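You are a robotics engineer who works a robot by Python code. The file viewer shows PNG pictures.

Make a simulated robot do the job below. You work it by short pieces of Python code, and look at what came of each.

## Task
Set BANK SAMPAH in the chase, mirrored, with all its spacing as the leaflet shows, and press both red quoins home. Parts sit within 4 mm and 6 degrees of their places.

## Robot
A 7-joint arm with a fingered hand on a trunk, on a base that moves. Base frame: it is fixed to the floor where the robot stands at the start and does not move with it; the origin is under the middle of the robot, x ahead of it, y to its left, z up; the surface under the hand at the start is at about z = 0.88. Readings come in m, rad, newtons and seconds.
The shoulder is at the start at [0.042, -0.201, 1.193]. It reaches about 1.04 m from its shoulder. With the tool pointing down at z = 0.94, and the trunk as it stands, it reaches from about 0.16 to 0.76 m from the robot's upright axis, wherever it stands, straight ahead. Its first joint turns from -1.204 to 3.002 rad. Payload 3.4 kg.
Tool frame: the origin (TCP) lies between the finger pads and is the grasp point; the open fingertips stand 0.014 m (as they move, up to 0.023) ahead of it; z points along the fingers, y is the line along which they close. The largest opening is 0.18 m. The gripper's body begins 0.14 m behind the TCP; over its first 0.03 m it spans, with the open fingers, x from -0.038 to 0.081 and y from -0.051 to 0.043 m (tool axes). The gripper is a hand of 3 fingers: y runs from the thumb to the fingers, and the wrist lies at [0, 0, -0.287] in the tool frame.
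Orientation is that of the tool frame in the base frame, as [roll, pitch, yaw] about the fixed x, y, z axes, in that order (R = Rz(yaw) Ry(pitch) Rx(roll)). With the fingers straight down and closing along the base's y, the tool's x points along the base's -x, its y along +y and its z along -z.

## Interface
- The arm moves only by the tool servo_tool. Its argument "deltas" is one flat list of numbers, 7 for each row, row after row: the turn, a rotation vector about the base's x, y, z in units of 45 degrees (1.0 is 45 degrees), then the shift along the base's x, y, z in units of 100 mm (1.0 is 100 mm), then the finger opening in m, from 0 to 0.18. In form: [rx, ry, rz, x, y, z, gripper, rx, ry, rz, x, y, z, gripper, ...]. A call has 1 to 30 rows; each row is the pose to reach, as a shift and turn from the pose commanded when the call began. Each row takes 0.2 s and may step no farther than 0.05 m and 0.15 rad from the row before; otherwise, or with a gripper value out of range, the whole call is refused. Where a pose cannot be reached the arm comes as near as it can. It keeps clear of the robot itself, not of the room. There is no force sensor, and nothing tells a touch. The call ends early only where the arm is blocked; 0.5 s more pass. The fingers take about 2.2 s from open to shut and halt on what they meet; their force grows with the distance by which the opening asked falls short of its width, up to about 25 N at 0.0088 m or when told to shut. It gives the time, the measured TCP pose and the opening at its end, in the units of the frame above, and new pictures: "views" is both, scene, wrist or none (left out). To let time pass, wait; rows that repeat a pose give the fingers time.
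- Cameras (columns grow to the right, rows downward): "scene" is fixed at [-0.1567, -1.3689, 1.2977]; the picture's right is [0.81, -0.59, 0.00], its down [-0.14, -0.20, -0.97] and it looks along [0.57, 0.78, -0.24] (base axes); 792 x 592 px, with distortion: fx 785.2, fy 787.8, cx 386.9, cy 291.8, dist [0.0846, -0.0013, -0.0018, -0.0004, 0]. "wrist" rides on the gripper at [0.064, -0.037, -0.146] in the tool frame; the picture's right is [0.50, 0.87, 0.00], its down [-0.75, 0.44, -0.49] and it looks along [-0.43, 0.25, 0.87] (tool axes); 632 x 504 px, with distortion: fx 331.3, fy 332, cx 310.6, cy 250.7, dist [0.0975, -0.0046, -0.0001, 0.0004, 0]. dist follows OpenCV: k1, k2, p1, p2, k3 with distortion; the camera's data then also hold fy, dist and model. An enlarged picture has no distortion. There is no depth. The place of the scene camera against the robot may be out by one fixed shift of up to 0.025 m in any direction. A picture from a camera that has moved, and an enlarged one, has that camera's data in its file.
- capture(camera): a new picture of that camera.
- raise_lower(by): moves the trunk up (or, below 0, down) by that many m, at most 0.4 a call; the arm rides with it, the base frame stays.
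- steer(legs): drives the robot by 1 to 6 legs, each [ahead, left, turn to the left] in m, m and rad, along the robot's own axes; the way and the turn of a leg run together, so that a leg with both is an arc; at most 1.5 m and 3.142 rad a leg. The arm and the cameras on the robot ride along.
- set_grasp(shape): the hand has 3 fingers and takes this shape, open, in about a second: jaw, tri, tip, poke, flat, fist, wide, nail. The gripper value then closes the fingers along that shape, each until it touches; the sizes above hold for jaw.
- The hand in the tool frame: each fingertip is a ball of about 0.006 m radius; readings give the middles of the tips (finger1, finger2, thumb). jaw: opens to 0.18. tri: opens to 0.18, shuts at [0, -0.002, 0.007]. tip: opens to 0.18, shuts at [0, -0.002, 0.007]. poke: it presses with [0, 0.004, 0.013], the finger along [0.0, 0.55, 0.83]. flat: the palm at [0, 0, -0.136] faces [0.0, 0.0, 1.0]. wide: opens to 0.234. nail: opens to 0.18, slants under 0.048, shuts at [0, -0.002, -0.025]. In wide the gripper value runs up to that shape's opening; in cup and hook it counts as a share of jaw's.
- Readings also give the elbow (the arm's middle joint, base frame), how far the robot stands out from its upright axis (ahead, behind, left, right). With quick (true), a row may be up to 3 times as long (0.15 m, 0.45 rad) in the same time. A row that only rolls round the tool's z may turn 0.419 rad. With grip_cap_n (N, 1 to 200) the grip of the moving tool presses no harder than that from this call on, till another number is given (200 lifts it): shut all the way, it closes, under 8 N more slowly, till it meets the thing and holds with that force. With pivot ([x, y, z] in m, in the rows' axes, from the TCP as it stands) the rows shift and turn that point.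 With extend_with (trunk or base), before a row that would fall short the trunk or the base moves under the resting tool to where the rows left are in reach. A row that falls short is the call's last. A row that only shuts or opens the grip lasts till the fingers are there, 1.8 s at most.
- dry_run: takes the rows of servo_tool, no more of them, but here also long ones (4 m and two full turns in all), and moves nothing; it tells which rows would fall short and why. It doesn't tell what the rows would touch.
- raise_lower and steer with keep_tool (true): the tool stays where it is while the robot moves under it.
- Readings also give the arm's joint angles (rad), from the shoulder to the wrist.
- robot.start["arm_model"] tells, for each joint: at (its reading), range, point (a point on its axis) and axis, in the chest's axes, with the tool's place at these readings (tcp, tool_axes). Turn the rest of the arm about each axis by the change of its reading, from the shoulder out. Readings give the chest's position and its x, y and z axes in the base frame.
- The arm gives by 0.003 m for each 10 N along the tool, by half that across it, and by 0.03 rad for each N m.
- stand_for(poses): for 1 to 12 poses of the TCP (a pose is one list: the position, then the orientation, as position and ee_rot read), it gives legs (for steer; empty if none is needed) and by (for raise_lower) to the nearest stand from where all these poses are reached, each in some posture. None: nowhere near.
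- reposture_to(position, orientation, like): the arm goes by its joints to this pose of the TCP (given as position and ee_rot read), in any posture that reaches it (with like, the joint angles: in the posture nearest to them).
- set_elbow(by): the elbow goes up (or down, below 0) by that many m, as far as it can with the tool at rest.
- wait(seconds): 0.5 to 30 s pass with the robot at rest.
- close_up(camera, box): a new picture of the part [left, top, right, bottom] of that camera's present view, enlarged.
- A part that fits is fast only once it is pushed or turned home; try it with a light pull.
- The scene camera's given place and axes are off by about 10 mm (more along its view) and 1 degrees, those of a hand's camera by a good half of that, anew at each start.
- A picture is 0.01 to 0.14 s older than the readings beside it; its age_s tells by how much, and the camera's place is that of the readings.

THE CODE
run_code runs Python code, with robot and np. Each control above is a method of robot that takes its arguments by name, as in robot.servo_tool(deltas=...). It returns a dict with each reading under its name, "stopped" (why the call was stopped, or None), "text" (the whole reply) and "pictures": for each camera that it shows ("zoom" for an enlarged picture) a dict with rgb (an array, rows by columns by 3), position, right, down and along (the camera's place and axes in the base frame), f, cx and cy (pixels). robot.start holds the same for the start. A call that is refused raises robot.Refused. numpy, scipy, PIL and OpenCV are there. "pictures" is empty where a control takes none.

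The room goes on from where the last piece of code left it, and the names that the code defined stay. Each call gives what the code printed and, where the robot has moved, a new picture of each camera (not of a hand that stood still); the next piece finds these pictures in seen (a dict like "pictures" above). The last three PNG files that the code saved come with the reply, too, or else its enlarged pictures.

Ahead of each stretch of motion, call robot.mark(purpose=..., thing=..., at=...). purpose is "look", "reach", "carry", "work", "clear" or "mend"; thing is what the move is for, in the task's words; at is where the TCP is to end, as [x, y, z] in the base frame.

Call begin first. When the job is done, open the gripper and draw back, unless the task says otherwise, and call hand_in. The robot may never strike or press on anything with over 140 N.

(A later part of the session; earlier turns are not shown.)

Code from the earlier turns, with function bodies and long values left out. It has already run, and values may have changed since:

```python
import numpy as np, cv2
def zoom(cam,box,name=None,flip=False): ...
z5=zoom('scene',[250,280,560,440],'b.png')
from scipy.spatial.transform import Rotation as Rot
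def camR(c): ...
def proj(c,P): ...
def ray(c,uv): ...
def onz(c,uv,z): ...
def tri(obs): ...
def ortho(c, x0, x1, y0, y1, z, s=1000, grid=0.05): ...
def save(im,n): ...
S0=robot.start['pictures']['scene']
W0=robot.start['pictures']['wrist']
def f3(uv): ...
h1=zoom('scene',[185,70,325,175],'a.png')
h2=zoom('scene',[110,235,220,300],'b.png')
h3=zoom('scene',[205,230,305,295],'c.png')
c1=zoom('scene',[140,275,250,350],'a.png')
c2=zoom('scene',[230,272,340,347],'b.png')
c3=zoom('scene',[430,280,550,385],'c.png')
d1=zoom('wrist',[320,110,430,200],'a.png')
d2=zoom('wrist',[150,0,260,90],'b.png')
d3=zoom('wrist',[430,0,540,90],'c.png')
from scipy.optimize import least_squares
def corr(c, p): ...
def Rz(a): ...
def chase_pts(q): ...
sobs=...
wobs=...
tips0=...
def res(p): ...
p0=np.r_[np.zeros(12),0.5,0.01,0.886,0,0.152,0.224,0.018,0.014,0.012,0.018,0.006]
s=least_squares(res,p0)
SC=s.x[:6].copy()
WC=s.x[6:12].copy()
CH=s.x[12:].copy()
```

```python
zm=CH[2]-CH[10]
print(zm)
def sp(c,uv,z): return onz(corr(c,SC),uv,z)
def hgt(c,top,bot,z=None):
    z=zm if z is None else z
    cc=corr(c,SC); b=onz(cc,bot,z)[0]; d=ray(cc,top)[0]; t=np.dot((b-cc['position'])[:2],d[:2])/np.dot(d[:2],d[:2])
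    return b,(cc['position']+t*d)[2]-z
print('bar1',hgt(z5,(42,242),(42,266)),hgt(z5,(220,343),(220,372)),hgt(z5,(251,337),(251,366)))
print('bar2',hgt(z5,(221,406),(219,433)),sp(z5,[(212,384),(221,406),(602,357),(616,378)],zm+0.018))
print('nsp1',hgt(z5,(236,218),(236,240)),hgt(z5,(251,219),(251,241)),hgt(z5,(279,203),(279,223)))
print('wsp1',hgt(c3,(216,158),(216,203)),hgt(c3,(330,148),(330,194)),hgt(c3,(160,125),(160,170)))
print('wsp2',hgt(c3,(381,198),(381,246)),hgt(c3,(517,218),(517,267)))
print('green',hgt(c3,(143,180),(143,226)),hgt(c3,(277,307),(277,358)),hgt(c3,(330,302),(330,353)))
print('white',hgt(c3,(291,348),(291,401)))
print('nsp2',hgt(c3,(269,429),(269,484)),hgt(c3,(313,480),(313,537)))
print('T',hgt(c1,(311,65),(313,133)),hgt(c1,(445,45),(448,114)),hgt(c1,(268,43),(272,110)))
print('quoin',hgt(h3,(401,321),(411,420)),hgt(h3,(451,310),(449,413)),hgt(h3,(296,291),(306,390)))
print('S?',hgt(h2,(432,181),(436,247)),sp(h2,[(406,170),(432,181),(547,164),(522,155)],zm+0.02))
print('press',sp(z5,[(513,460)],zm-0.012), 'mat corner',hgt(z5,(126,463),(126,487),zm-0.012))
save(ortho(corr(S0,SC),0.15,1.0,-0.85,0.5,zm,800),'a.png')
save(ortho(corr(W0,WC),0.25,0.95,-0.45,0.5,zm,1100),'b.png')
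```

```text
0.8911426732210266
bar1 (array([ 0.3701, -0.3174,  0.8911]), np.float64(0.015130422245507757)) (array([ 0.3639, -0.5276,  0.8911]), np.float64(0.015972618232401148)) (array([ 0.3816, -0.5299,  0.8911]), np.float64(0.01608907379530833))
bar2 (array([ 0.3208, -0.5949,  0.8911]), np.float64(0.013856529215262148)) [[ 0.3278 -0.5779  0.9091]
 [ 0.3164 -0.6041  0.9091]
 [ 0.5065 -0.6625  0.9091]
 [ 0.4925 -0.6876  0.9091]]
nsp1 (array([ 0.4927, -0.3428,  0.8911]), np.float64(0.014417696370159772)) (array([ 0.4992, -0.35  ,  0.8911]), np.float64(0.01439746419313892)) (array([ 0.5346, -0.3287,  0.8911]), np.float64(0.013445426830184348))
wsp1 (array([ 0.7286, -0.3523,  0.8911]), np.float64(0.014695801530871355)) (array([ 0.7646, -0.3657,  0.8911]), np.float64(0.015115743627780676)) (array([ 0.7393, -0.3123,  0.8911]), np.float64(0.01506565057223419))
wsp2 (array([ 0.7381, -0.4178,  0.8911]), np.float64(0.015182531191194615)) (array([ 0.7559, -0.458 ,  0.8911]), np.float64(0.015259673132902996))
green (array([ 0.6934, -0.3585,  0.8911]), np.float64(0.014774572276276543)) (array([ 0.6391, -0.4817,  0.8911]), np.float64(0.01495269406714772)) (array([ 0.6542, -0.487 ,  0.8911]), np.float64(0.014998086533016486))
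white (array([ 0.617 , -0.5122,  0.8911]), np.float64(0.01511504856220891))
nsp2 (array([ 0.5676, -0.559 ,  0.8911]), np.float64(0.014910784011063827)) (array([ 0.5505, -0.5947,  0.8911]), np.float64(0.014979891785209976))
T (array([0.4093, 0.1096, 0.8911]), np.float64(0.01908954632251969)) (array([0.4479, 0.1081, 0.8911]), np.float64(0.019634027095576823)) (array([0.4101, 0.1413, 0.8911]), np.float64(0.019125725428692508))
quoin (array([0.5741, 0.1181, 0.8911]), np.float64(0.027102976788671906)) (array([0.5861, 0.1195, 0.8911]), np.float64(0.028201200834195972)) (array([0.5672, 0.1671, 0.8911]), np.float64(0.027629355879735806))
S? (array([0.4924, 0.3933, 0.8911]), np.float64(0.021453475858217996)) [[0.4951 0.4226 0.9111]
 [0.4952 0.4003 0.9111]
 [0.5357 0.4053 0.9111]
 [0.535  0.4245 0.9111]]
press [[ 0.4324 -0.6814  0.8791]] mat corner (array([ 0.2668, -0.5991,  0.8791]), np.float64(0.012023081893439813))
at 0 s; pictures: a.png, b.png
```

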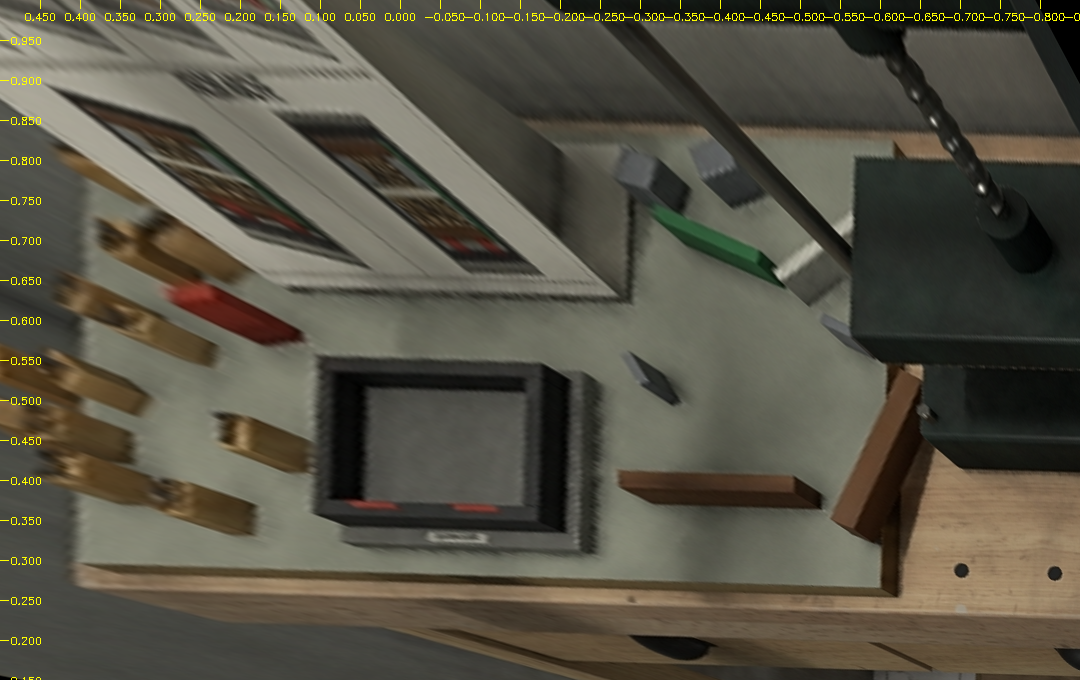

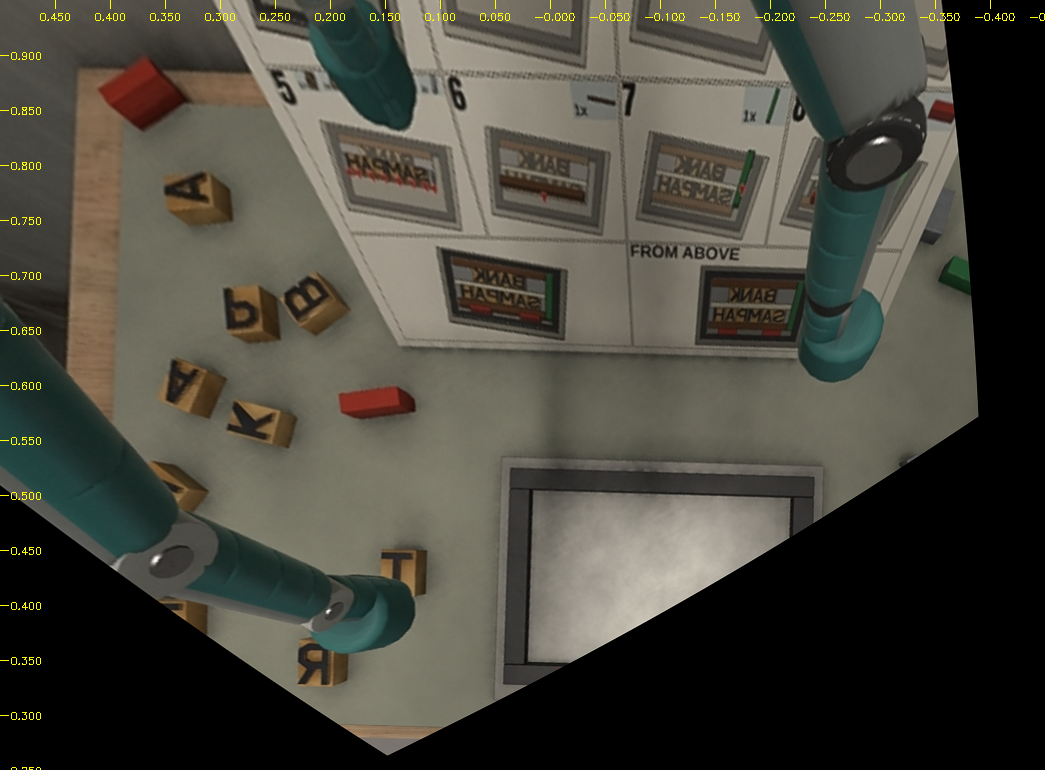

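```python
R0=np.diag([-1.,1,-1])
def ori(psi,tx=0,ty=0):
    # psi: heading of tool y in degrees; tx,ty tilts about tool x / y in degrees
    return Rz(np.radians(psi-90))@R0@Rot.from_euler('xy',[tx,ty],degrees=True).as_matrix()
ST=dict(robot.start)
CMD={'p':np.array(ST['position']),'o':np.array([90.,0,0]),'g':0.18}
CMD['R']=Rot.from_euler('xyz',ST['ee_rot']).as_matrix()
LOG=[]
def Rm(r=None): return Rot.from_euler('xyz',(r or ST)['ee_rot']).as_matrix()
def tips(r=None):
    r=r or ST
    return np.array(r['position'])+np.array(r['fingertips'])@Rm(r).T
def show(r=None):
    r=r or ST
    R=Rm(r); print('t',r['time_s'],'p',np.array(r['position']),'psi %.1f'%(np.degrees(np.arctan2(R[1,1],R[0,1]))%360),'z',R[:,2].round(3),'g',r['grip_width'],'stop',r['stopped'])
    print('  tips',np.array(r['fingertips']).tolist(),'\n  q',r['joint angles'],'elbow',r['elbow'],'base',r['robot x, y, heading'],'chest',r['chest position'])
def plan(wps,v=0.04,w=0.135,blend=0.03,start=None,ease=True,minrows=1):
    # wps: list of (pos,(psi,tx,ty) or psi,grip); returns absolute rows
    s0=start or CMD
    K=[np.r_[s0['p'],s0['o'],s0['g']]]
    for p,o,g in wps:
        o=K[-1][3:6] if o is None else (np.r_[o,0,0] if np.isscalar(o) else np.array(o,float))
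        K.append(np.r_[K[-1][:3] if p is None else p,o,K[-1][6] if g is None else g])
    K=np.array(K)
    def cost(a,b): return max(np.linalg.norm((b-a)[:3])/v,np.radians(np.linalg.norm((b-a)[3:6]))/w,abs(b[6]-a[6])/0.02,1e-6)
    pts=[K[0]]
    for i in range(1,len(K)-1):
        a,b,c=K[i-1],K[i],K[i+1]
        bl=blend[i-1] if not np.isscalar(blend) else blend
        fa=min(0.5,bl/max(np.linalg.norm((b-a)[:3]),1e-6)); fc=min(0.5,bl/max(np.linalg.norm((c-b)[:3]),1e-6))
        A=b+(a-b)*fa; C=b+(c-b)*fc
        for t in np.linspace(0,1,12): pts.append((1-t)**2*A+2*t*(1-t)*b+t*t*C)
    pts.append(K[-1]); pts=np.array(pts)
    s=np.r_[0,np.cumsum([cost(pts[i],pts[i+1]) for i in range(len(pts)-1)])]
    T=s[-1]
    if ease:
        n=max(minrows,int(np.ceil(T+1.5)))
        while True:
            vel=np.minimum(1,np.minimum((np.arange(n)+1)/2.0,(n-np.arange(n))/3.0))
            if vel.sum()>=T: break
            n+=1
    else:
        n=max(minrows,int(np.ceil(T))); vel=np.ones(n)
    u=np.cumsum(vel)/vel.sum()*T
    return np.stack([np.interp(u,s,pts[:,k]) for k in range(7)],1)
def deltas(rows,base=None):
    b=base or CMD; d=[]
    for r in rows:
        rv=Rot.from_matrix(ori(*r[3:6])@b['R'].T).as_rotvec()
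        d+=list(rv/np.radians(45))+list((r[:3]-b['p'])/0.1)+[float(np.clip(r[6],0,0.18))]
    return [float(x) for x in d]
def sync(r):
    CMD['p']=np.array(r['position']); CMD['R']=Rm(r)
def run(rows,views='none',**kw):
    global ST
    i=0
    while i<len(rows):
        j=min(len(rows),i+30)
        while j>i+1 and np.abs(rows[i:j,3]-CMD['o'][0]).max()>170: j-=1
        r=robot.servo_tool(deltas=deltas(rows[i:j]),views=views if j==len(rows) else 'none',**kw)
        ST=r; LOG.append(r)
        CMD['p']=rows[j-1,:3].copy(); CMD['o']=rows[j-1,3:6].copy(); CMD['g']=rows[j-1,6]; CMD['R']=ori(*CMD['o'])
        if r['stopped']:
            print('STOPPED',r['text']); sync(r); raise RuntimeError('stopped')
        i=j
    return r
def go(wps,views='none',hold=0,kw={},**k):
    rows=plan(wps,**k)
    if hold: rows=np.r_[rows,np.repeat(rows[-1:],hold,0)]
    return run(rows,views,**kw)
def dry(wps,**k):
    rows=plan(wps,**k)
    if len(rows)>30: rows=rows[np.linspace(0,len(rows)-1,30).round().astype(int)]
    print(robot.dry_run(deltas=deltas(rows))['text'])
dry([([0.376,-0.423,1.0],178,0.05),([0.376,-0.423,0.915],178,0.05),([0.376,-0.423,0.96],178,0.05),([0.48,-0.09,0.96],178,0.05),([0.48,-0.09,0.92],178,0.05)])
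def pose(p,psi,tx=0,ty=0): return [float(x) for x in list(p)+list(Rot.from_matrix(ori(psi,tx,ty)).as_euler('xyz'))]
for nm,p in dict(wsp1=(0.755,-0.34,0.92),wsp2=(0.765,-0.43,0.92),white=(0.65,-0.6,0.92),nsp2=(0.565,-0.58,0.92),bar2=(0.41,-0.63,0.92),K=(0.565,0.255,0.92),A3=(0.765,0.31,0.92),Q2=(0.855,0.36,0.92),S=(0.51,0.41,0.92)).items():
    print(nm,robot.stand_for(poses=[pose(p,90),pose((0.46,-0.1,0.92),90)])['text'])
```

```text
every row is in reach
fingertips at the last pose, as now bent (base frame): [[0.427, -0.17, 0.914], [0.433, -0.004, 0.914], [0.574, -0.092, 0.914]]
wsp1 legs: [[0.0, -0.075, 0.0], [0.0, 0.0, 0.524]]
by: -0.1
wsp2 legs: [[0.0, -0.225, 0.0], [0.0, 0.0, 0.524]]
by: -0.2
white legs: [[0.0, -0.15, 0.0], [0.0, 0.0, 0.262]]
by: -0.1
nsp2 legs: [[0.0, -0.075, 0.0]]
by: 0.0
bar2 legs: []
by: 0.0
K legs: [[0.0, 0.15, 0.0]]
by: 0.0
A3 legs: [[0.075, 0.375, 0.0]]
by: -0.2
Q2 legs: [[0.075, 0.15, 0.0], [0.0, 0.0, 1.571]]
by: 0.0
S legs: [[0.0, 0.225, 0.0]]
by: 0.0
at 0 s; pictures: scene, wrist
```

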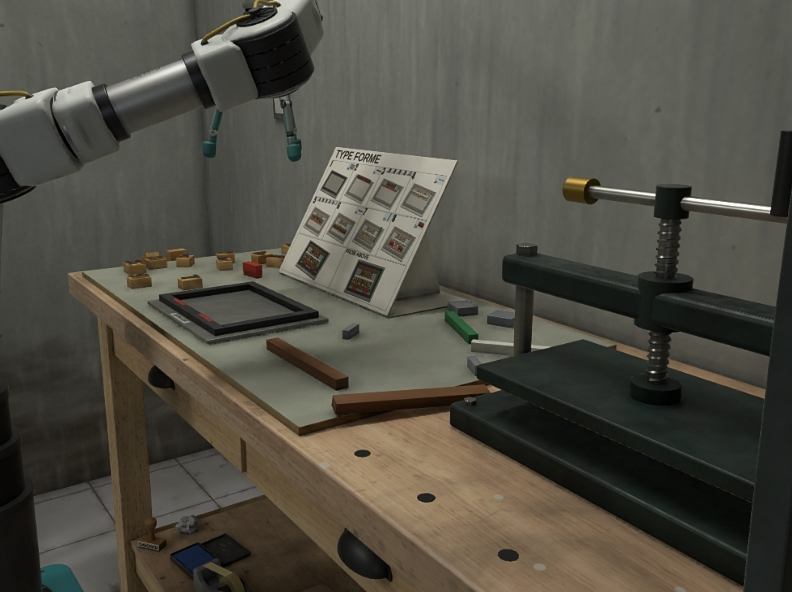

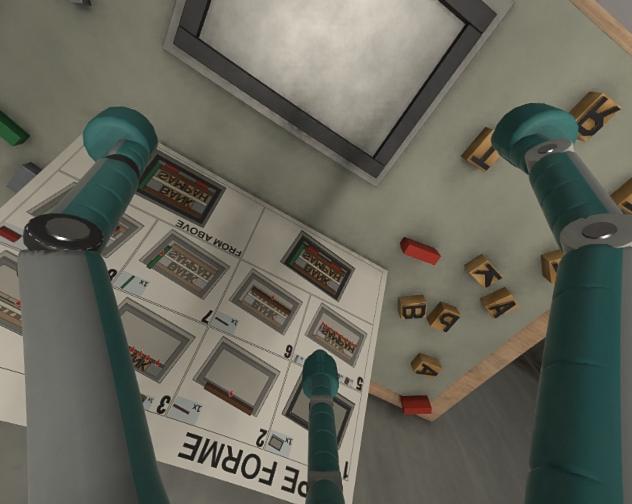

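```python
robot.mark(purpose='reach',thing='first brown bar',at=[0.372,-0.423,0.915])
r=go([([0.372,-0.423,1.0],178,0.056)],views='both')
show()
W1=r['pictures']['wrist']
save(ortho(corr(W1,WC),0.2,0.8,-0.7,0.2,zm+0.016,1200),'a.png')
```

```text
t 4.0 p [ 0.369  -0.4215  1.0008] psi 178.1 z [ 0.002  0.005 -1.   ] g 0.0554 stop None
  tips [[0.0298, 0.0172, 0.0067], [-0.0299, 0.0171, 0.0071], [-0.0004, -0.0335, 0.0077]] 
  q [1.908, 1.585, -1.562, 1.99, -1.464, 1.819, 0.452] elbow [0.0666, -0.5861, 1.199] base [0.0006, 0.0, -0.002] chest [0.0227, -0.0063, 1.1942]
at 4 s; pictures: scene, wrist, a.png
```

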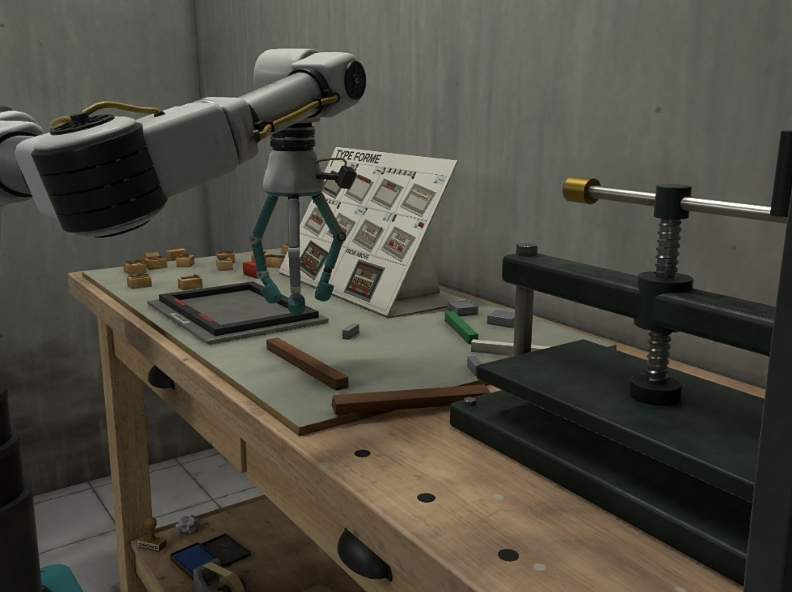

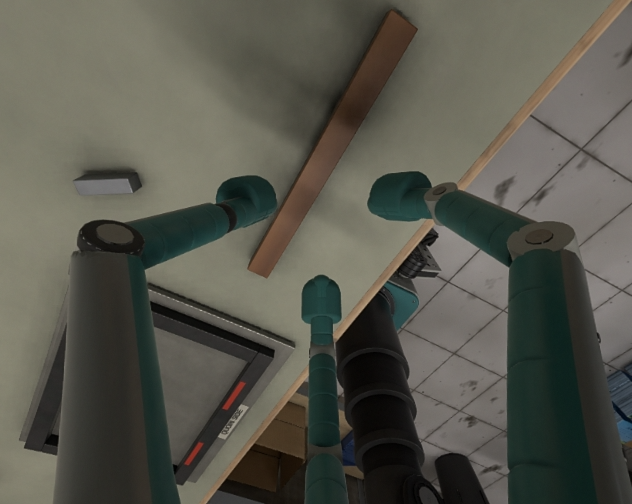

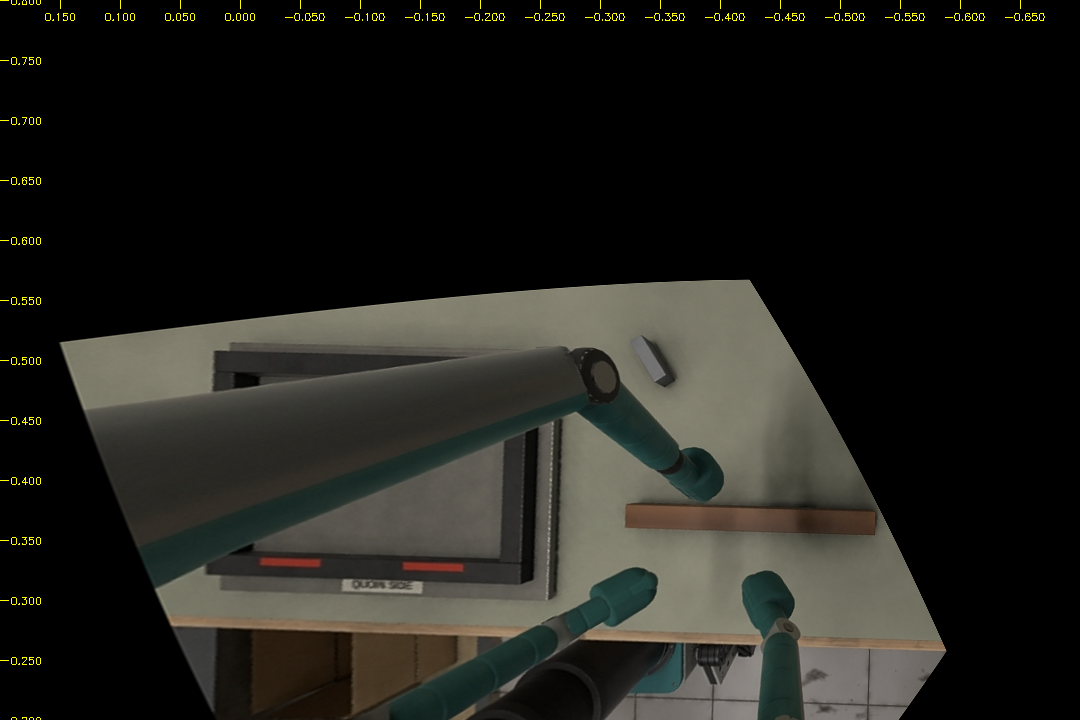

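```python
e1=zoom('wrist',[215,235,325,385],'a.png')
e2=zoom('wrist',[345,0,455,90],'b.png')
e3=zoom('wrist',[10,395,210,504],'c.png')
```

```text
at 4 s; pictures: a.png, b.png, c.png
```

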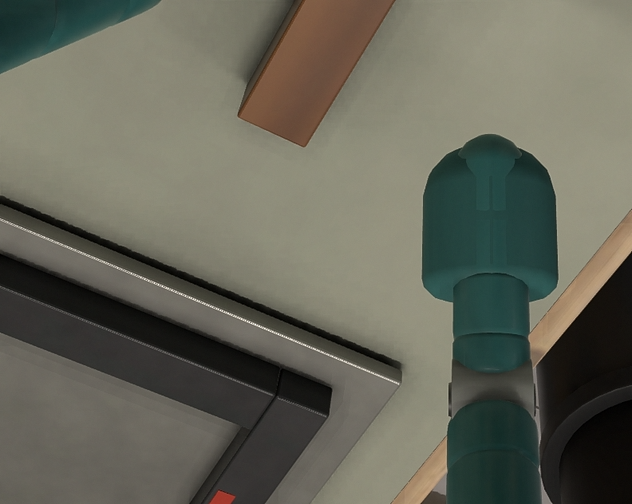

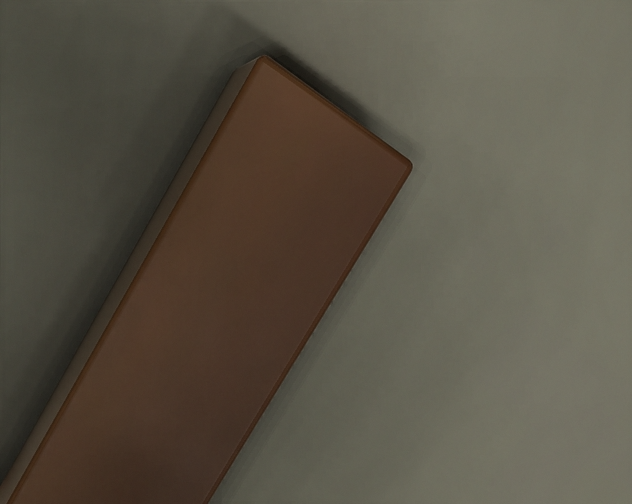

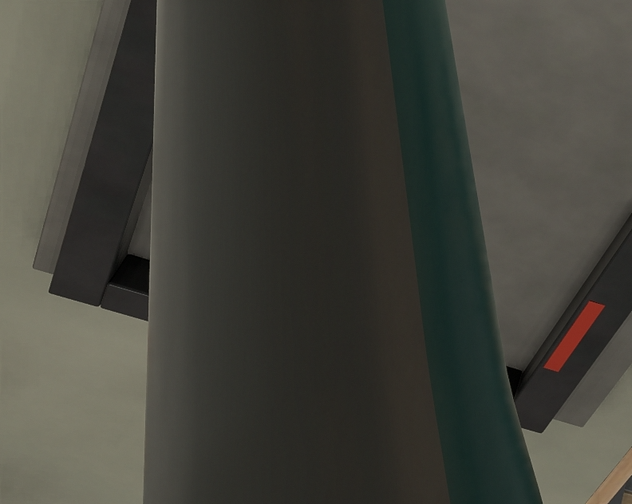

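```python
def box_pts(b):
    x,y,z,yaw,L,W,H=b; R=Rz(yaw); o={}
    for sx,a in((1,'+'),(-1,'-')):
        for sy,c in((1,'+'),(-1,'-')):
            o[a+c+'t']=R@np.array([sx*L/2,sy*W/2,H])+[x,y,z]; o[a+c+'b']=R@np.array([sx*L/2,sy*W/2,0])+[x,y,z]
    return o
# bar: local x = base x (width), local y = base y (length)
wobs2=[(e1,'pNR',(401,382)),(e1,'pNRb',(402,369)),(e1,'oNR',(329,415)),(e1,'oNRb',(332,388)),(e1,'iNR',(252,430)),(e3,'oFL',(48,293)),(e3,'pFL',(32,268)),(e3,'bFL',(127,254)),(e3,'iFL',(108,284)),(e3,'oNL',(542,433)),(e3,'pNL',(583,427))]
bobs_w=[(e1,'++t',(237,117)),(e1,'-+t',(306,148)),(e2,'+-t',(263,54)),(e2,'--t',(415,165)),(e2,'+-b',(234,71))]
bobs_s=[(c2,'-+t',(260,511)),(c2,'++t',(344,494)),(c2,'-+b',(262,580)),(z5,'--t',(220,343)),(z5,'--b',(220,372)),(z5,'+-t',(251,337)),(z5,'+-b',(251,366))]
tips1=tips()
def res(p):
    P=chase_pts(p[12:23]); r=[]; zmat=p[14]-p[22]
    B=box_pts([p[23],p[24],zmat,p[25],p[26],p[27],p[28]])
    v0=p[29:35]; v1=p[35:41]
    for c,k,uv in sobs: r+=list((proj(corr(c,p[:6]),P[k])-uv)/1.5)
    for c,k,uv in bobs_s: r+=list((proj(corr(c,p[:6]),B[k])-uv)/1.5)
    for c,k,uv in wobs: r+=list((proj(corr(c,p[6:12]+v0),P[k])-uv)/1.5)
    for c,k,uv in wobs2: r+=list((proj(corr(c,p[6:12]+v1),P[k])-uv)/1.5)
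    for c,k,uv in bobs_w: r+=list((proj(corr(c,p[6:12]+v1),B[k])-uv)/1.5)
    r+=list((proj(corr(h1,p[:6]),tips0[0])-(163,472))/5)
    r+=list((proj(corr(e1,p[6:12]),tips1[1])-(491,163))/3)
    r+=list(p[:3]/0.012)+list(p[3:6]/0.018)+list(p[6:9]/0.008)+list(p[9:12]/0.005)
    r+=list(v0[:3]/0.002)+list(v0[3:]/0.0007)+list(v1[:3]/0.002)+list(v1[3:]/0.0007)
    r+=[(zmat-0.892)/0.01]
    return np.array(r)
p0=np.r_[SC,WC,CH,0.37,-0.423,-0.03,0.02,0.206,0.016,np.zeros(12)]
s=least_squares(res,p0)
cov=np.linalg.inv(s.jac.T@s.jac); sd=np.sqrt(np.diag(cov))
for a,b in((0,6),(6,12),(12,23),(23,29),(29,41)): print(s.x[a:b],'\n   sd',sd[a:b])
print(s.fun.round(1))
```

```text
[-0.0034  0.0051  0.0014 -0.0119  0.0177  0.0054] 
   sd [0.0009 0.0039 0.0013 0.0053 0.0019 0.0047]
[-0.0077 -0.0074  0.0063 -0.0044  0.     -0.0111] 
   sd [0.0022 0.0029 0.0037 0.0008 0.0007 0.0017]
[ 0.5027  0.0077  0.9    -0.038   0.1527  0.2301  0.0179  0.0116  0.0119  0.018   0.0066] 
   sd [0.0013 0.0016 0.0019 0.004  0.0006 0.0008 0.0001 0.0002 0.0001 0.0002 0.0002]
[ 0.3745 -0.4252 -0.0365  0.0198  0.21    0.0151] 
   sd [0.0011 0.0012 0.0041 0.0002 0.001  0.0003]
[ 0.0011  0.0024 -0.0001  0.0005 -0.0003  0.0001 -0.0008 -0.0021  0.0004 -0.0001 -0.0001 -0.0003] 
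   sd [0.0018 0.0017 0.0015 0.0007 0.0007 0.0006 0.0018 0.0018 0.0015 0.0007 0.0007 0.0006]
[-0.4 -0.7  0.4  0.   0.8  0.2  0.7  1.5 -0.1 -1.1 -0.5 -0.5 -0.1  2.3  0.6  0.1 -1.7  1.  -0.1 -0.7 -0.  -0.1  0.   0.2  0.7  0.8 -0.5 -0.7 -0.2
  1.6  0.5  0.6 -0.1 -1.2 -0.3 -0.4  0.3 -2.4 -0.6  0.8 -0.3 -0.4  0.5 -0.3  0.7 -1.6  0.5  0.  -0.   0.4  0.  -0.3 -1.  -0.6  0.4 -1.2 -0.2 -0.3
  0.7  1.1 -0.6  0.9  0.4  0.9  0.1 -0.1 -0.7 -0.9  0.5 -0.2 -0.5  1.2 -0.5 -0.4 -0.4  0.2  0.1 -0.9 -0.8  0.1  0.1  0.5 -0.3  1.6  0.8 -0.6 -0.1
 -0.4 -0.1 -0.2 -0.5  0.2  1.1 -0.4  0.6 -0.4 -0.6  0.6 -0.5  0.9  1.2 -1.7 -0.9  0.3 -0.5  0.5 -0.3  0.4  0.1 -0.7  1.   0.3 -1.  -0.9  0.8 -0.9
  0.  -2.2  0.5  1.2 -0.   0.7 -0.5  0.1 -0.4 -1.1  0.2 -0.1 -0.2 -0.4  0.1]
at 4 s; pictures: none, as the robot has not moved
```

```python
SC=s.x[:6].copy(); WC=s.x[6:12].copy(); CH=s.x[12:23].copy(); BAR1=s.x[23:29].copy(); zm=CH[2]-CH[10]
sync(ST)
r=go([([0.3692,-0.425,0.9115],177.9,0.05)],views='both',v=0.03)
show(); print(tips())
g1=zoom('scene',[255,315,365,397],'a.png')
g2=zoom('wrist',[215,150,435,325],'b.png')
print(proj(corr(g1,SC),tips())); print(proj(corr(g2,WC),tips()))
```

```text
t 5.4 p [ 0.3693 -0.427   0.9119] psi 178.1 z [-0.005 -0.004 -1.   ] g 0.0512 stop None
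  tips [[0.0274, 0.016, 0.0073], [-0.0273, 0.0158, 0.0066], [0.0002, -0.0318, 0.0067]] 
  q [1.754, 1.62, -1.651, 2.016, -1.569, 1.606, 0.431] elbow [0.0547, -0.586, 1.1925] base [0.0006, 0.0, -0.002] chest [0.0226, -0.0064, 1.1942]
[[ 0.3524 -0.4539  0.9048]
 [ 0.3544 -0.3992  0.9053]
 [ 0.401  -0.4283  0.9051]]
[[333.8474 378.1617]
 [205.3251 299.6081]
 [478.2017 293.7877]]
[[460.6594 146.4451]
 [305.4766 367.1592]
 [153.6367 148.0449]]
at 5 s; pictures: scene, wrist, a.png, b.png
```

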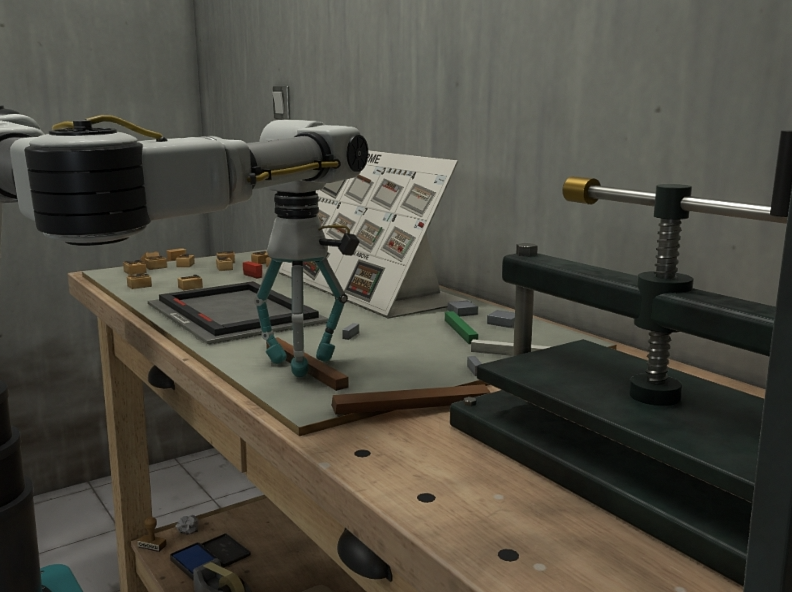

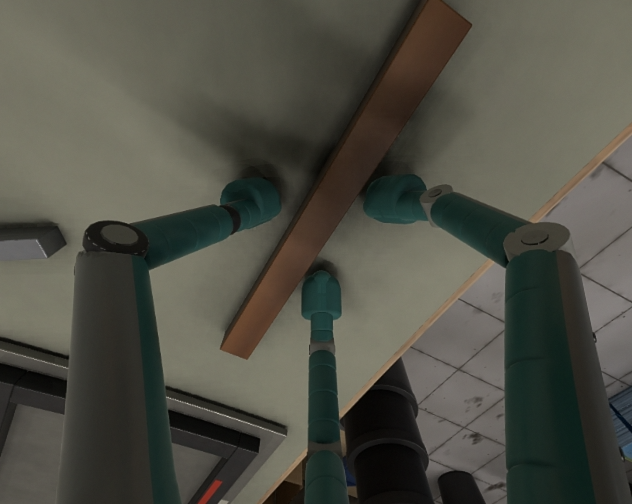

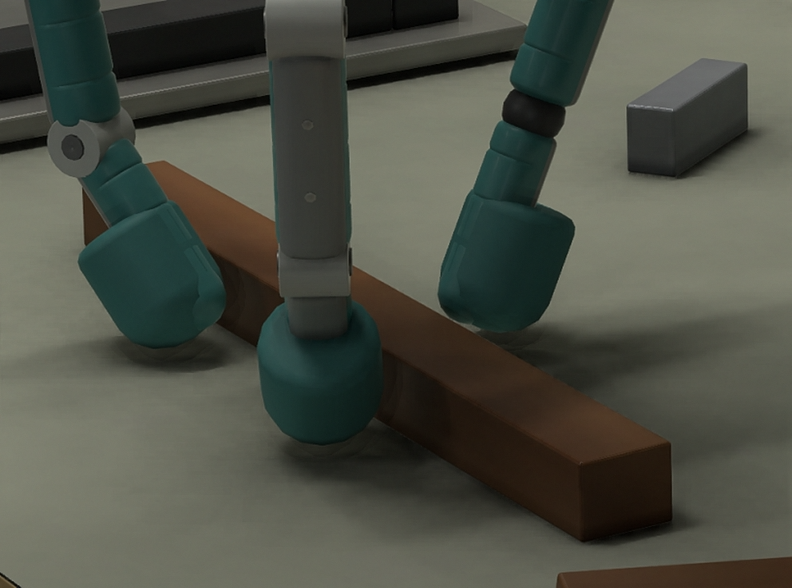

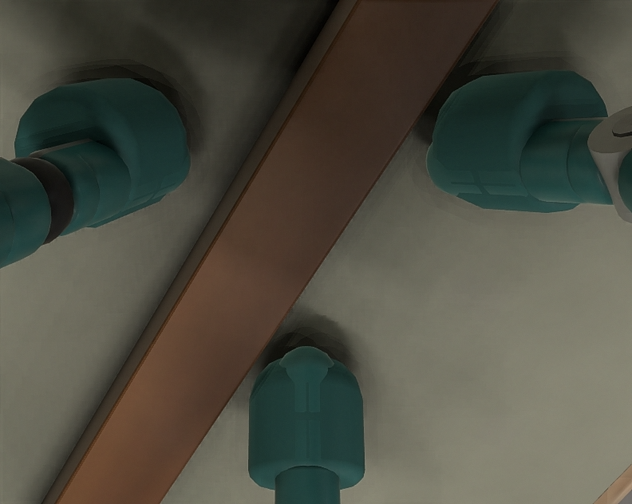

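```python
G0=r['pictures']['wrist']
def grip(g,cap=None,views='none',n=1):
    rows=np.array([np.r_[CMD['p'],CMD['o'],g]]*n)
    kw={} if cap is None else {'grip_cap_n':cap}
    return run(rows,views,**kw)
r=grip(0.0,10,'both')
show(); print(tips())
g3=zoom('scene',[255,315,365,397],'a.png')
g4=zoom('wrist',[215,150,435,325],'b.png')
```

```text
t 7.0 p [ 0.3693 -0.4269  0.9121] psi 178.0 z [-0.003 -0.002 -1.   ] g 0.0232 stop None
  tips [[0.0111, 0.0087, 0.0073], [-0.0173, 0.0096, 0.0082], [-0.0006, -0.0222, 0.008]] 
  q [1.754, 1.62, -1.651, 2.018, -1.569, 1.606, 0.431] elbow [0.0547, -0.586, 1.1925] base [0.0006, 0.0, -0.002] chest [0.0226, -0.0064, 1.1942]
[[ 0.3602 -0.4377  0.9048]
 [ 0.3603 -0.4093  0.9039]
 [ 0.3915 -0.4271  0.904 ]]
at 7 s; pictures: scene, wrist, a.png, b.png
```

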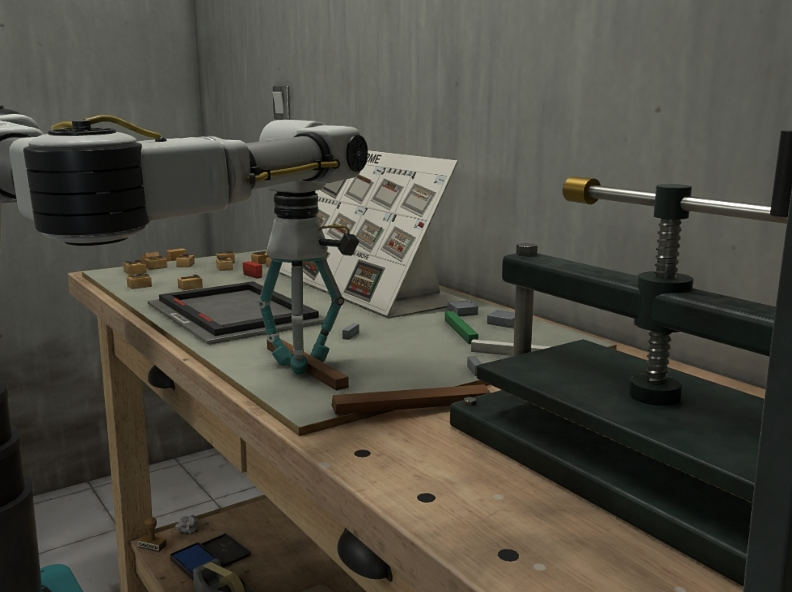

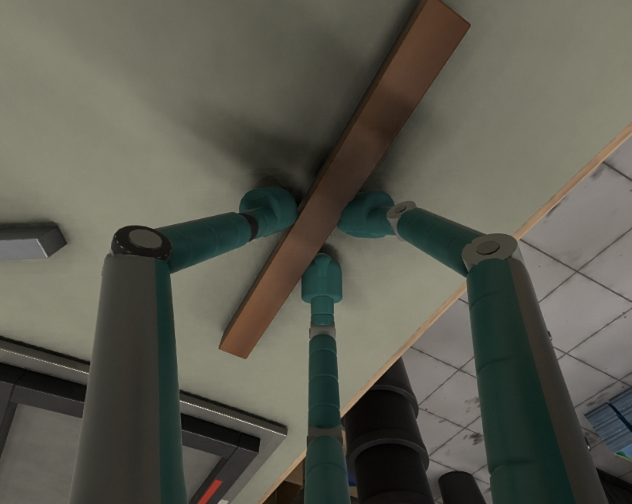

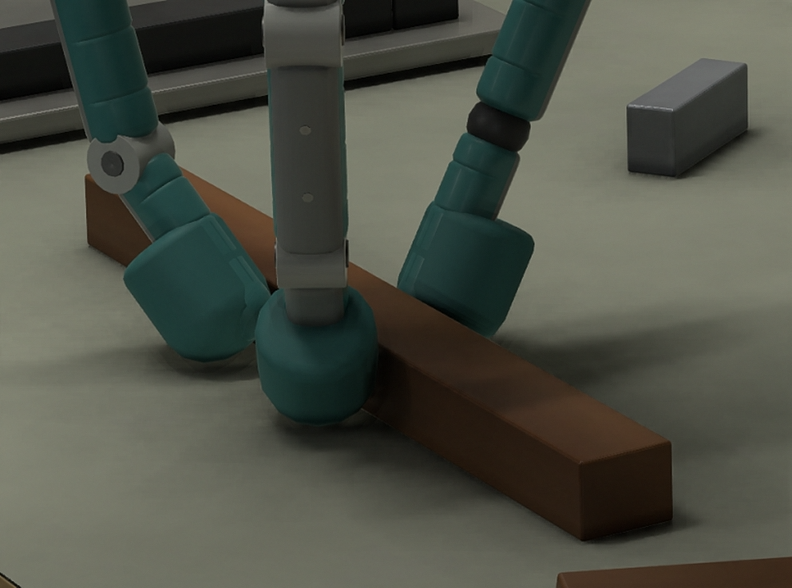

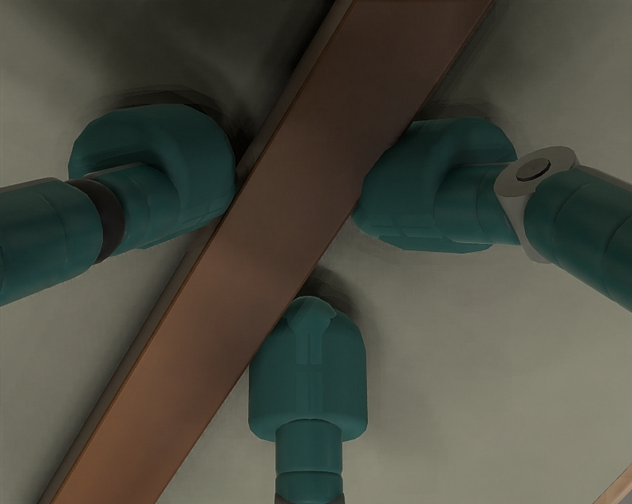

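```python
G1=r['pictures']['wrist']; GST=dict(ST)
def C2B(a,b,z=0): return Rz(CH[3])@np.array([a,b,z])+CH[:3]
def B2C(p): return (np.asarray(p)-CH[:3])@Rz(CH[3])
tgt=C2B(-0.011-0.0066,-0.106-0.0017)
print(tgt)
robot.mark(purpose='carry',thing='first brown bar',at=[float(tgt[0]),float(tgt[1]),0.925])
sync(ST)
r=go([([0.369,-0.427,0.965],None,None),([tgt[0]-0.01,tgt[1]-0.03,0.965],177.8,None),([tgt[0],tgt[1],0.945],177.8,None)],views='both',v=0.035,blend=0.035)
show(); print(tips())
```

```text
[ 0.481  -0.0993  0.9   ]
t 10.3 p [ 0.4821 -0.0965  0.9449] psi 177.7 z [ 0.001  0.003 -1.   ] g 0.0218 stop None
  tips [[0.0045, 0.0054, 0.0048], [-0.0077, 0.005, 0.0044], [-0.0003, -0.0225, 0.0066]] 
  q [1.852, 0.705, -1.712, 1.831, -1.429, 1.524, 1.154] elbow [0.3528, -0.4243, 1.2458] base [0.0007, 0.0, -0.002] chest [0.0267, -0.0033, 1.1892]
[[ 0.4765 -0.1008  0.9401]
 [ 0.4774 -0.0886  0.9405]
 [ 0.5046 -0.0971  0.9383]]
at 10 s; pictures: scene, wrist
```

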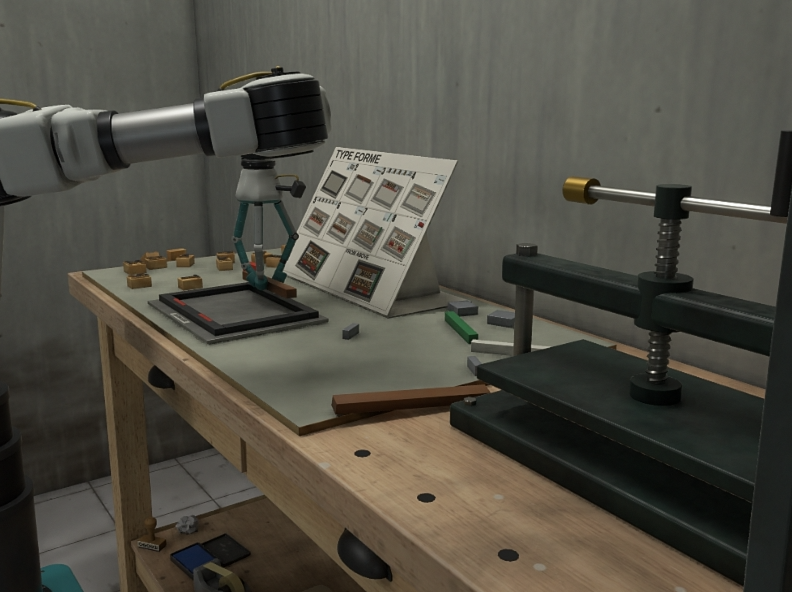

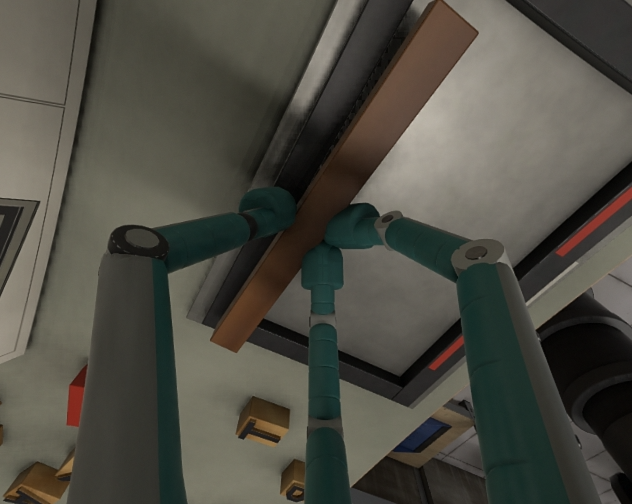

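```python
H1=r['pictures']['wrist']
g5=zoom('scene',[205,245,315,327],'a.png')
g6=zoom('wrist',[215,150,435,325],'b.png')
g7=zoom('wrist',[370,0,520,120],'c.png')
```

```text
at 10 s; pictures: a.png, b.png, c.png
```

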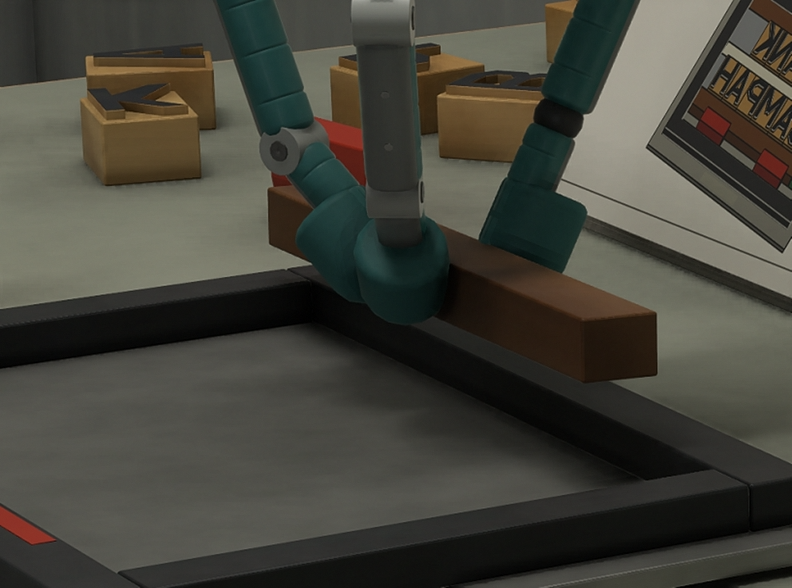

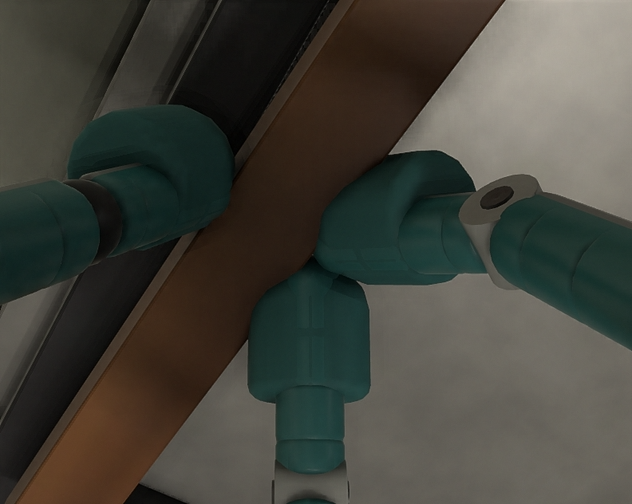

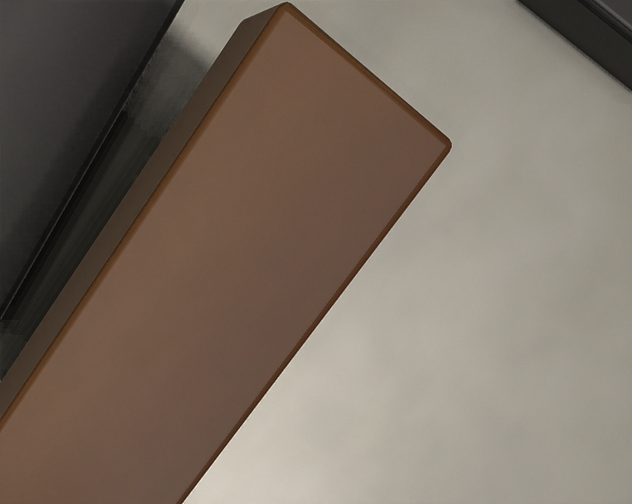

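```python
from scipy.ndimage import map_coordinates, gaussian_filter
def boxedges(c,R,dims,cam,toponly=False):
    # c: centre of box; returns visible edges
    h=np.array(dims)/2; v=(cam-c)@R; E=[]
    vis=lambda ax,s: s*v[ax]>h[ax]
    for ax in range(3):
        o=[k for k in range(3) if k!=ax]
        for s1 in(-1,1):
            for s2 in(-1,1):
                if vis(o[0],s1) or vis(o[1],s2):
                    if toponly and not(o[1]==2 and s2==1): continue
                    E.append((ax,o,s1,s2))
    return E
def edgepts(c,R,dims,E):
    h=np.array(dims)/2; out=[]
    for ax,o,s1,s2 in E:
        a=np.zeros(3); a[o[0]]=s1*h[o[0]]; a[o[1]]=s2*h[o[1]]; b=a.copy(); a[ax]=-h[ax]; b[ax]=h[ax]
        out.append((R@a+c,R@b+c))
    return np.array(out)
def chase_edges(q,cam,which='top'):
    P=chase_pts(q); L=[('oFL','oFR'),('oFR','oNR'),('oNR','oNL'),('oNL','oFL'),('pFL','pFR'),('pFR','pNR'),('pNR','pNL'),('pNL','pFL')]
    if which!='outer': L+=[('iFL','iFR'),('iFR','iNR'),('iNR','iNL'),('iNL','iFL')]
    if which=='all':
        v=(cam-q[:3])@Rz(q[3])
        if v[0]<0: L+=[('bFL','bFR')]
        if v[0]>-q[4]: L+=[('bNL','bNR')]
        if v[1]<0: L+=[('bFL','bNL')]
        if v[1]>-q[5]: L+=[('bFR','bNR')]
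    return L
def fingermask(c,st):
    # rough mask of the fingers in a wrist picture
    m=np.zeros(c['rgb'].shape[:2],np.uint8); R=Rm(st); p=np.array(st['position']); cc=corr(c,WC)
    for tip,ang in zip(np.array(st['fingertips']),(30,150,270)):
        u=np.array([np.cos(np.radians(ang)),np.sin(np.radians(ang)),0]); r=tip@u; lat=tip-r*u-[0,0,tip[2]]
        k=np.clip((r-0.006)/0.09,0,1)
        chain=[(r+0.004,tip[2]-0.003,0.0135),(r+0.016*(1-k)+0.006,tip[2]-0.018,0.0135),(r+0.024*(1-k),tip[2]-0.036,0.009),(0.052+0.030*k,-0.075,0.012),(0.036,-0.14,0.012)]
        for (r0,z0,w0),(r1,z1,w1) in zip(chain[:-1],chain[1:]):
            for t in np.linspace(0,1,25):
                X=p+R@(u*(r0+(r1-r0)*t)+lat+[0,0,z0+(z1-z0)*t]); d=(X-cc['position'])@cc['along']
                if d<0.015: continue
                uv=proj(cc,X)
                if abs(uv).max()<5000: cv2.circle(m,(int(uv[0]),int(uv[1])),int(cc['f']*(w0+(w1-w0)*t)*np.linalg.norm(X-cc['position'])/d/d),1,-1)
    im=c['rgb'].astype(int); teal=((im[...,1]-im[...,0]>14)&(im[...,2]-im[...,0]>10)&(abs(im[...,1]-im[...,2])<0.3*im[...,1])).astype(np.uint8)
    teal=cv2.dilate(cv2.morphologyEx(teal,cv2.MORPH_OPEN,np.ones((3,3),np.uint8)),np.ones((7,7),np.uint8))
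    return (m|teal)>0
def efit(fun,p0,sig,views,ranges=(6,4,2.5,2),step=0.002,thr=1.5,verbose=True):
    # fun(p,i)->(camera, segments Nx2x3); views: list of (picture,mask); ranges in native px (scaled with zoom)
    p=np.array(p0,float); sig=np.array(sig,float); p00=p.copy()
    ims=[gaussian_filter(np.sqrt(v[0]['rgb'].astype(np.float32)+4)*16,(0.8,0.8,0)) for v in views]
    for rg in ranges:
        M=[]
        for i,(pic,mask) in enumerate(views):
            cam,S=fun(p,i); zf=max(1,cam['f']/(331 if cam['position'][1]>-1.2 else 785))
            ei=[];tt=[]
            for k,(a,b) in enumerate(S):
                n=max(3,int(np.linalg.norm(b-a)/step)); m=min(0.2,0.0015/np.linalg.norm(b-a))
                ei+=[k]*n; tt+=list(np.linspace(m,1-m,n))
            ei=np.array(ei);tt=np.array(tt)[:,None]
            X=S[ei,0]*(1-tt)+S[ei,1]*tt; d=S[ei,1]-S[ei,0]; d/=np.linalg.norm(d,axis=1,keepdims=True)
            uv=proj(cam,X); t=proj(cam,X+d*1e-4)-uv; t/=np.linalg.norm(t,axis=1,keepdims=True)+1e-12; nn=np.c_[-t[:,1],t[:,0]]
            Hh,Ww=ims[i].shape[:2]; R_=rg*zf**0.75
            ok=(uv[:,0]>R_+1)&(uv[:,0]<Ww-R_-2)&(uv[:,1]>R_+1)&(uv[:,1]<Hh-R_-2)
            if mask is not None: ok[ok]&=~mask[uv[ok,1].astype(int),uv[ok,0].astype(int)]
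            ei,tt,uv,nn,t=ei[ok],tt[ok],uv[ok],nn[ok],t[ok]
            if len(ei)==0: M.append(None); continue
            ss=np.arange(-R_-0.75,R_+0.76,0.25); prof=0
            for o in(-1.5,0,1.5):
                Q=uv[:,None]+ss[None,:,None]*nn[:,None]+o*t[:,None]
                prof=prof+np.stack([map_coordinates(ims[i][...,ch],[Q[...,1],Q[...,0]],order=1,mode='nearest') for ch in range(3)],-1)/3
            g=np.linalg.norm(prof[:,4:]-prof[:,:-4],axis=-1); s2=ss[2:-2]
            j=(g*np.exp(-0.5*(s2/R_)**2)).argmax(1); gm=g[np.arange(len(j)),j]
            ok=(gm>thr)&(j>0)&(j<len(s2)-1)
            M.append((ei[ok],tt[ok],(uv+s2[j][:,None]*nn)[ok],nn[ok],zf,np.minimum(1,gm[ok]/8)**0.5))
        def rs(p):
            r=[]
            for i,m in enumerate(M):
                if m is None or len(m[0])==0: continue
                cam,S=fun(p,i); ei,tt,q,nn,zf,w=m
                e=((proj(cam,S[ei,0]*(1-tt)+S[ei,1]*tt)-q)*nn).sum(1)/zf**0.75
                sc=max(0.4,rg/5); r.append(w*np.sign(e)*np.sqrt(np.log1p((e/sc)**2))*sc/0.8)
            return np.concatenate(r+[(p-p00)/sig])
        so=least_squares(rs,p,x_scale=sig); p=so.x
    efit.M=M; efit.sd=np.sqrt(np.diag(np.linalg.inv(so.jac.T@so.jac)))
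    if verbose: print('efit n',[0 if m is None else len(m[0]) for m in M],'rms %.2f'%np.sqrt(np.mean(so.fun**2)))
    return p
def draw(pic,cam,S,col=(0,255,0),im=None,sc=1,mask=None):
    if im is None:
        im=pic['rgb'].copy()
        if mask is not None: im[mask]=im[mask]//2+[40,0,0]
        im=cv2.resize(im,None,fx=sc,fy=sc,interpolation=cv2.INTER_CUBIC)
    for a,b in S:
        uv=(proj(cam,a+(b-a)*np.linspace(0,1,12)[:,None])+0.5)*sc-0.5
        uv=uv[np.abs(uv).max(1)<5000]
        if len(uv)>1: cv2.polylines(im,[(uv*16).astype(np.int32)],False,col,1,cv2.LINE_AA,4)
    return im
def rv(v): return Rot.from_rotvec(v).as_matrix()
HST=dict(ST)
mH=fingermask(H1,HST)
camH=corr(H1,WC)
print(onz(camH,[(436,0),(479,29),(210,340),(237,352)],0.9415))
bc=np.array([0.4915,-0.095,0.934]); bd=(0.02,0.21,0.015)
P=onz(camH,[(436,0),(479,29),(210,340),(237,352)],0.9415); bc[:2]=P.mean(0)[:2]; d=P[2:].mean(0)-P[:2].mean(0); byaw=np.arctan2(-d[0],d[1]); print(bc,np.degrees(byaw))
E=boxedges(bc,Rz(byaw),bd,camH['position'])
def fb(p,i): return corr([H1,g7,g6][i],WC),edgepts(p[:3],rv(p[3:6]),bd,E)
pb=efit(fb,np.r_[bc,0,0,byaw],[.003,.003,.002,.02,.05,.05],[(H1,mH),(g7,None),(g6,fingermask(g6,HST))])
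print(pb,efit.sd)
L=[('oFL','oFR'),('oNR','oNL'),('oNL','oFL'),('pFL','pFR'),('pNR','pNL'),('pNL','pFL'),('iFR','iNR'),('iNR','iNL'),('iNL','iFL'),('bNL','bNR'),('bFL','bNL'),('bFR','bNR'),('oFR','oNR')]
def fc(p,i):
    q=CH.copy(); q[:4]=p[:4]; P=chase_pts(q); return corr(H1,WC+np.r_[p[4:7],0,0,0]),np.array([(P[a],P[b]) for a,b in L])
pc=efit(fc,np.r_[CH[:4],0,0,0],[.004,.004,.004,.02,.003,.003,.003],[(H1,mH)])
print(pc,efit.sd,CH[:4])
im=draw(H1,*fb(pb,0),sc=1.6,mask=mH); im=draw(H1,*fc(pc,0),(255,255,0),im,1.6); save(im,'a.png')
```

```text
[[ 0.4892 -0.2005  0.9415]
 [ 0.469  -0.2007  0.9415]
 [ 0.5096  0.0057  0.9415]
 [ 0.4901  0.008   0.9415]]
[ 0.4895 -0.0968  0.934 ] -5.712355580286479
efit n [288, 67, 147] rms 0.34
[ 0.4896 -0.0955  0.9358 -0.0299  0.0396 -0.0958] [0.0001 0.0001 0.0002 0.0031 0.0033 0.0007]
efit n [473] rms 0.38
[ 0.5     0.0096  0.8997 -0.0414 -0.0043 -0.0002  0.0001] [0.0006 0.0004 0.0003 0.003  0.0017 0.0017 0.0026] [ 0.5027  0.0077  0.9    -0.038 ]
at 10 s; pictures: a.png
```

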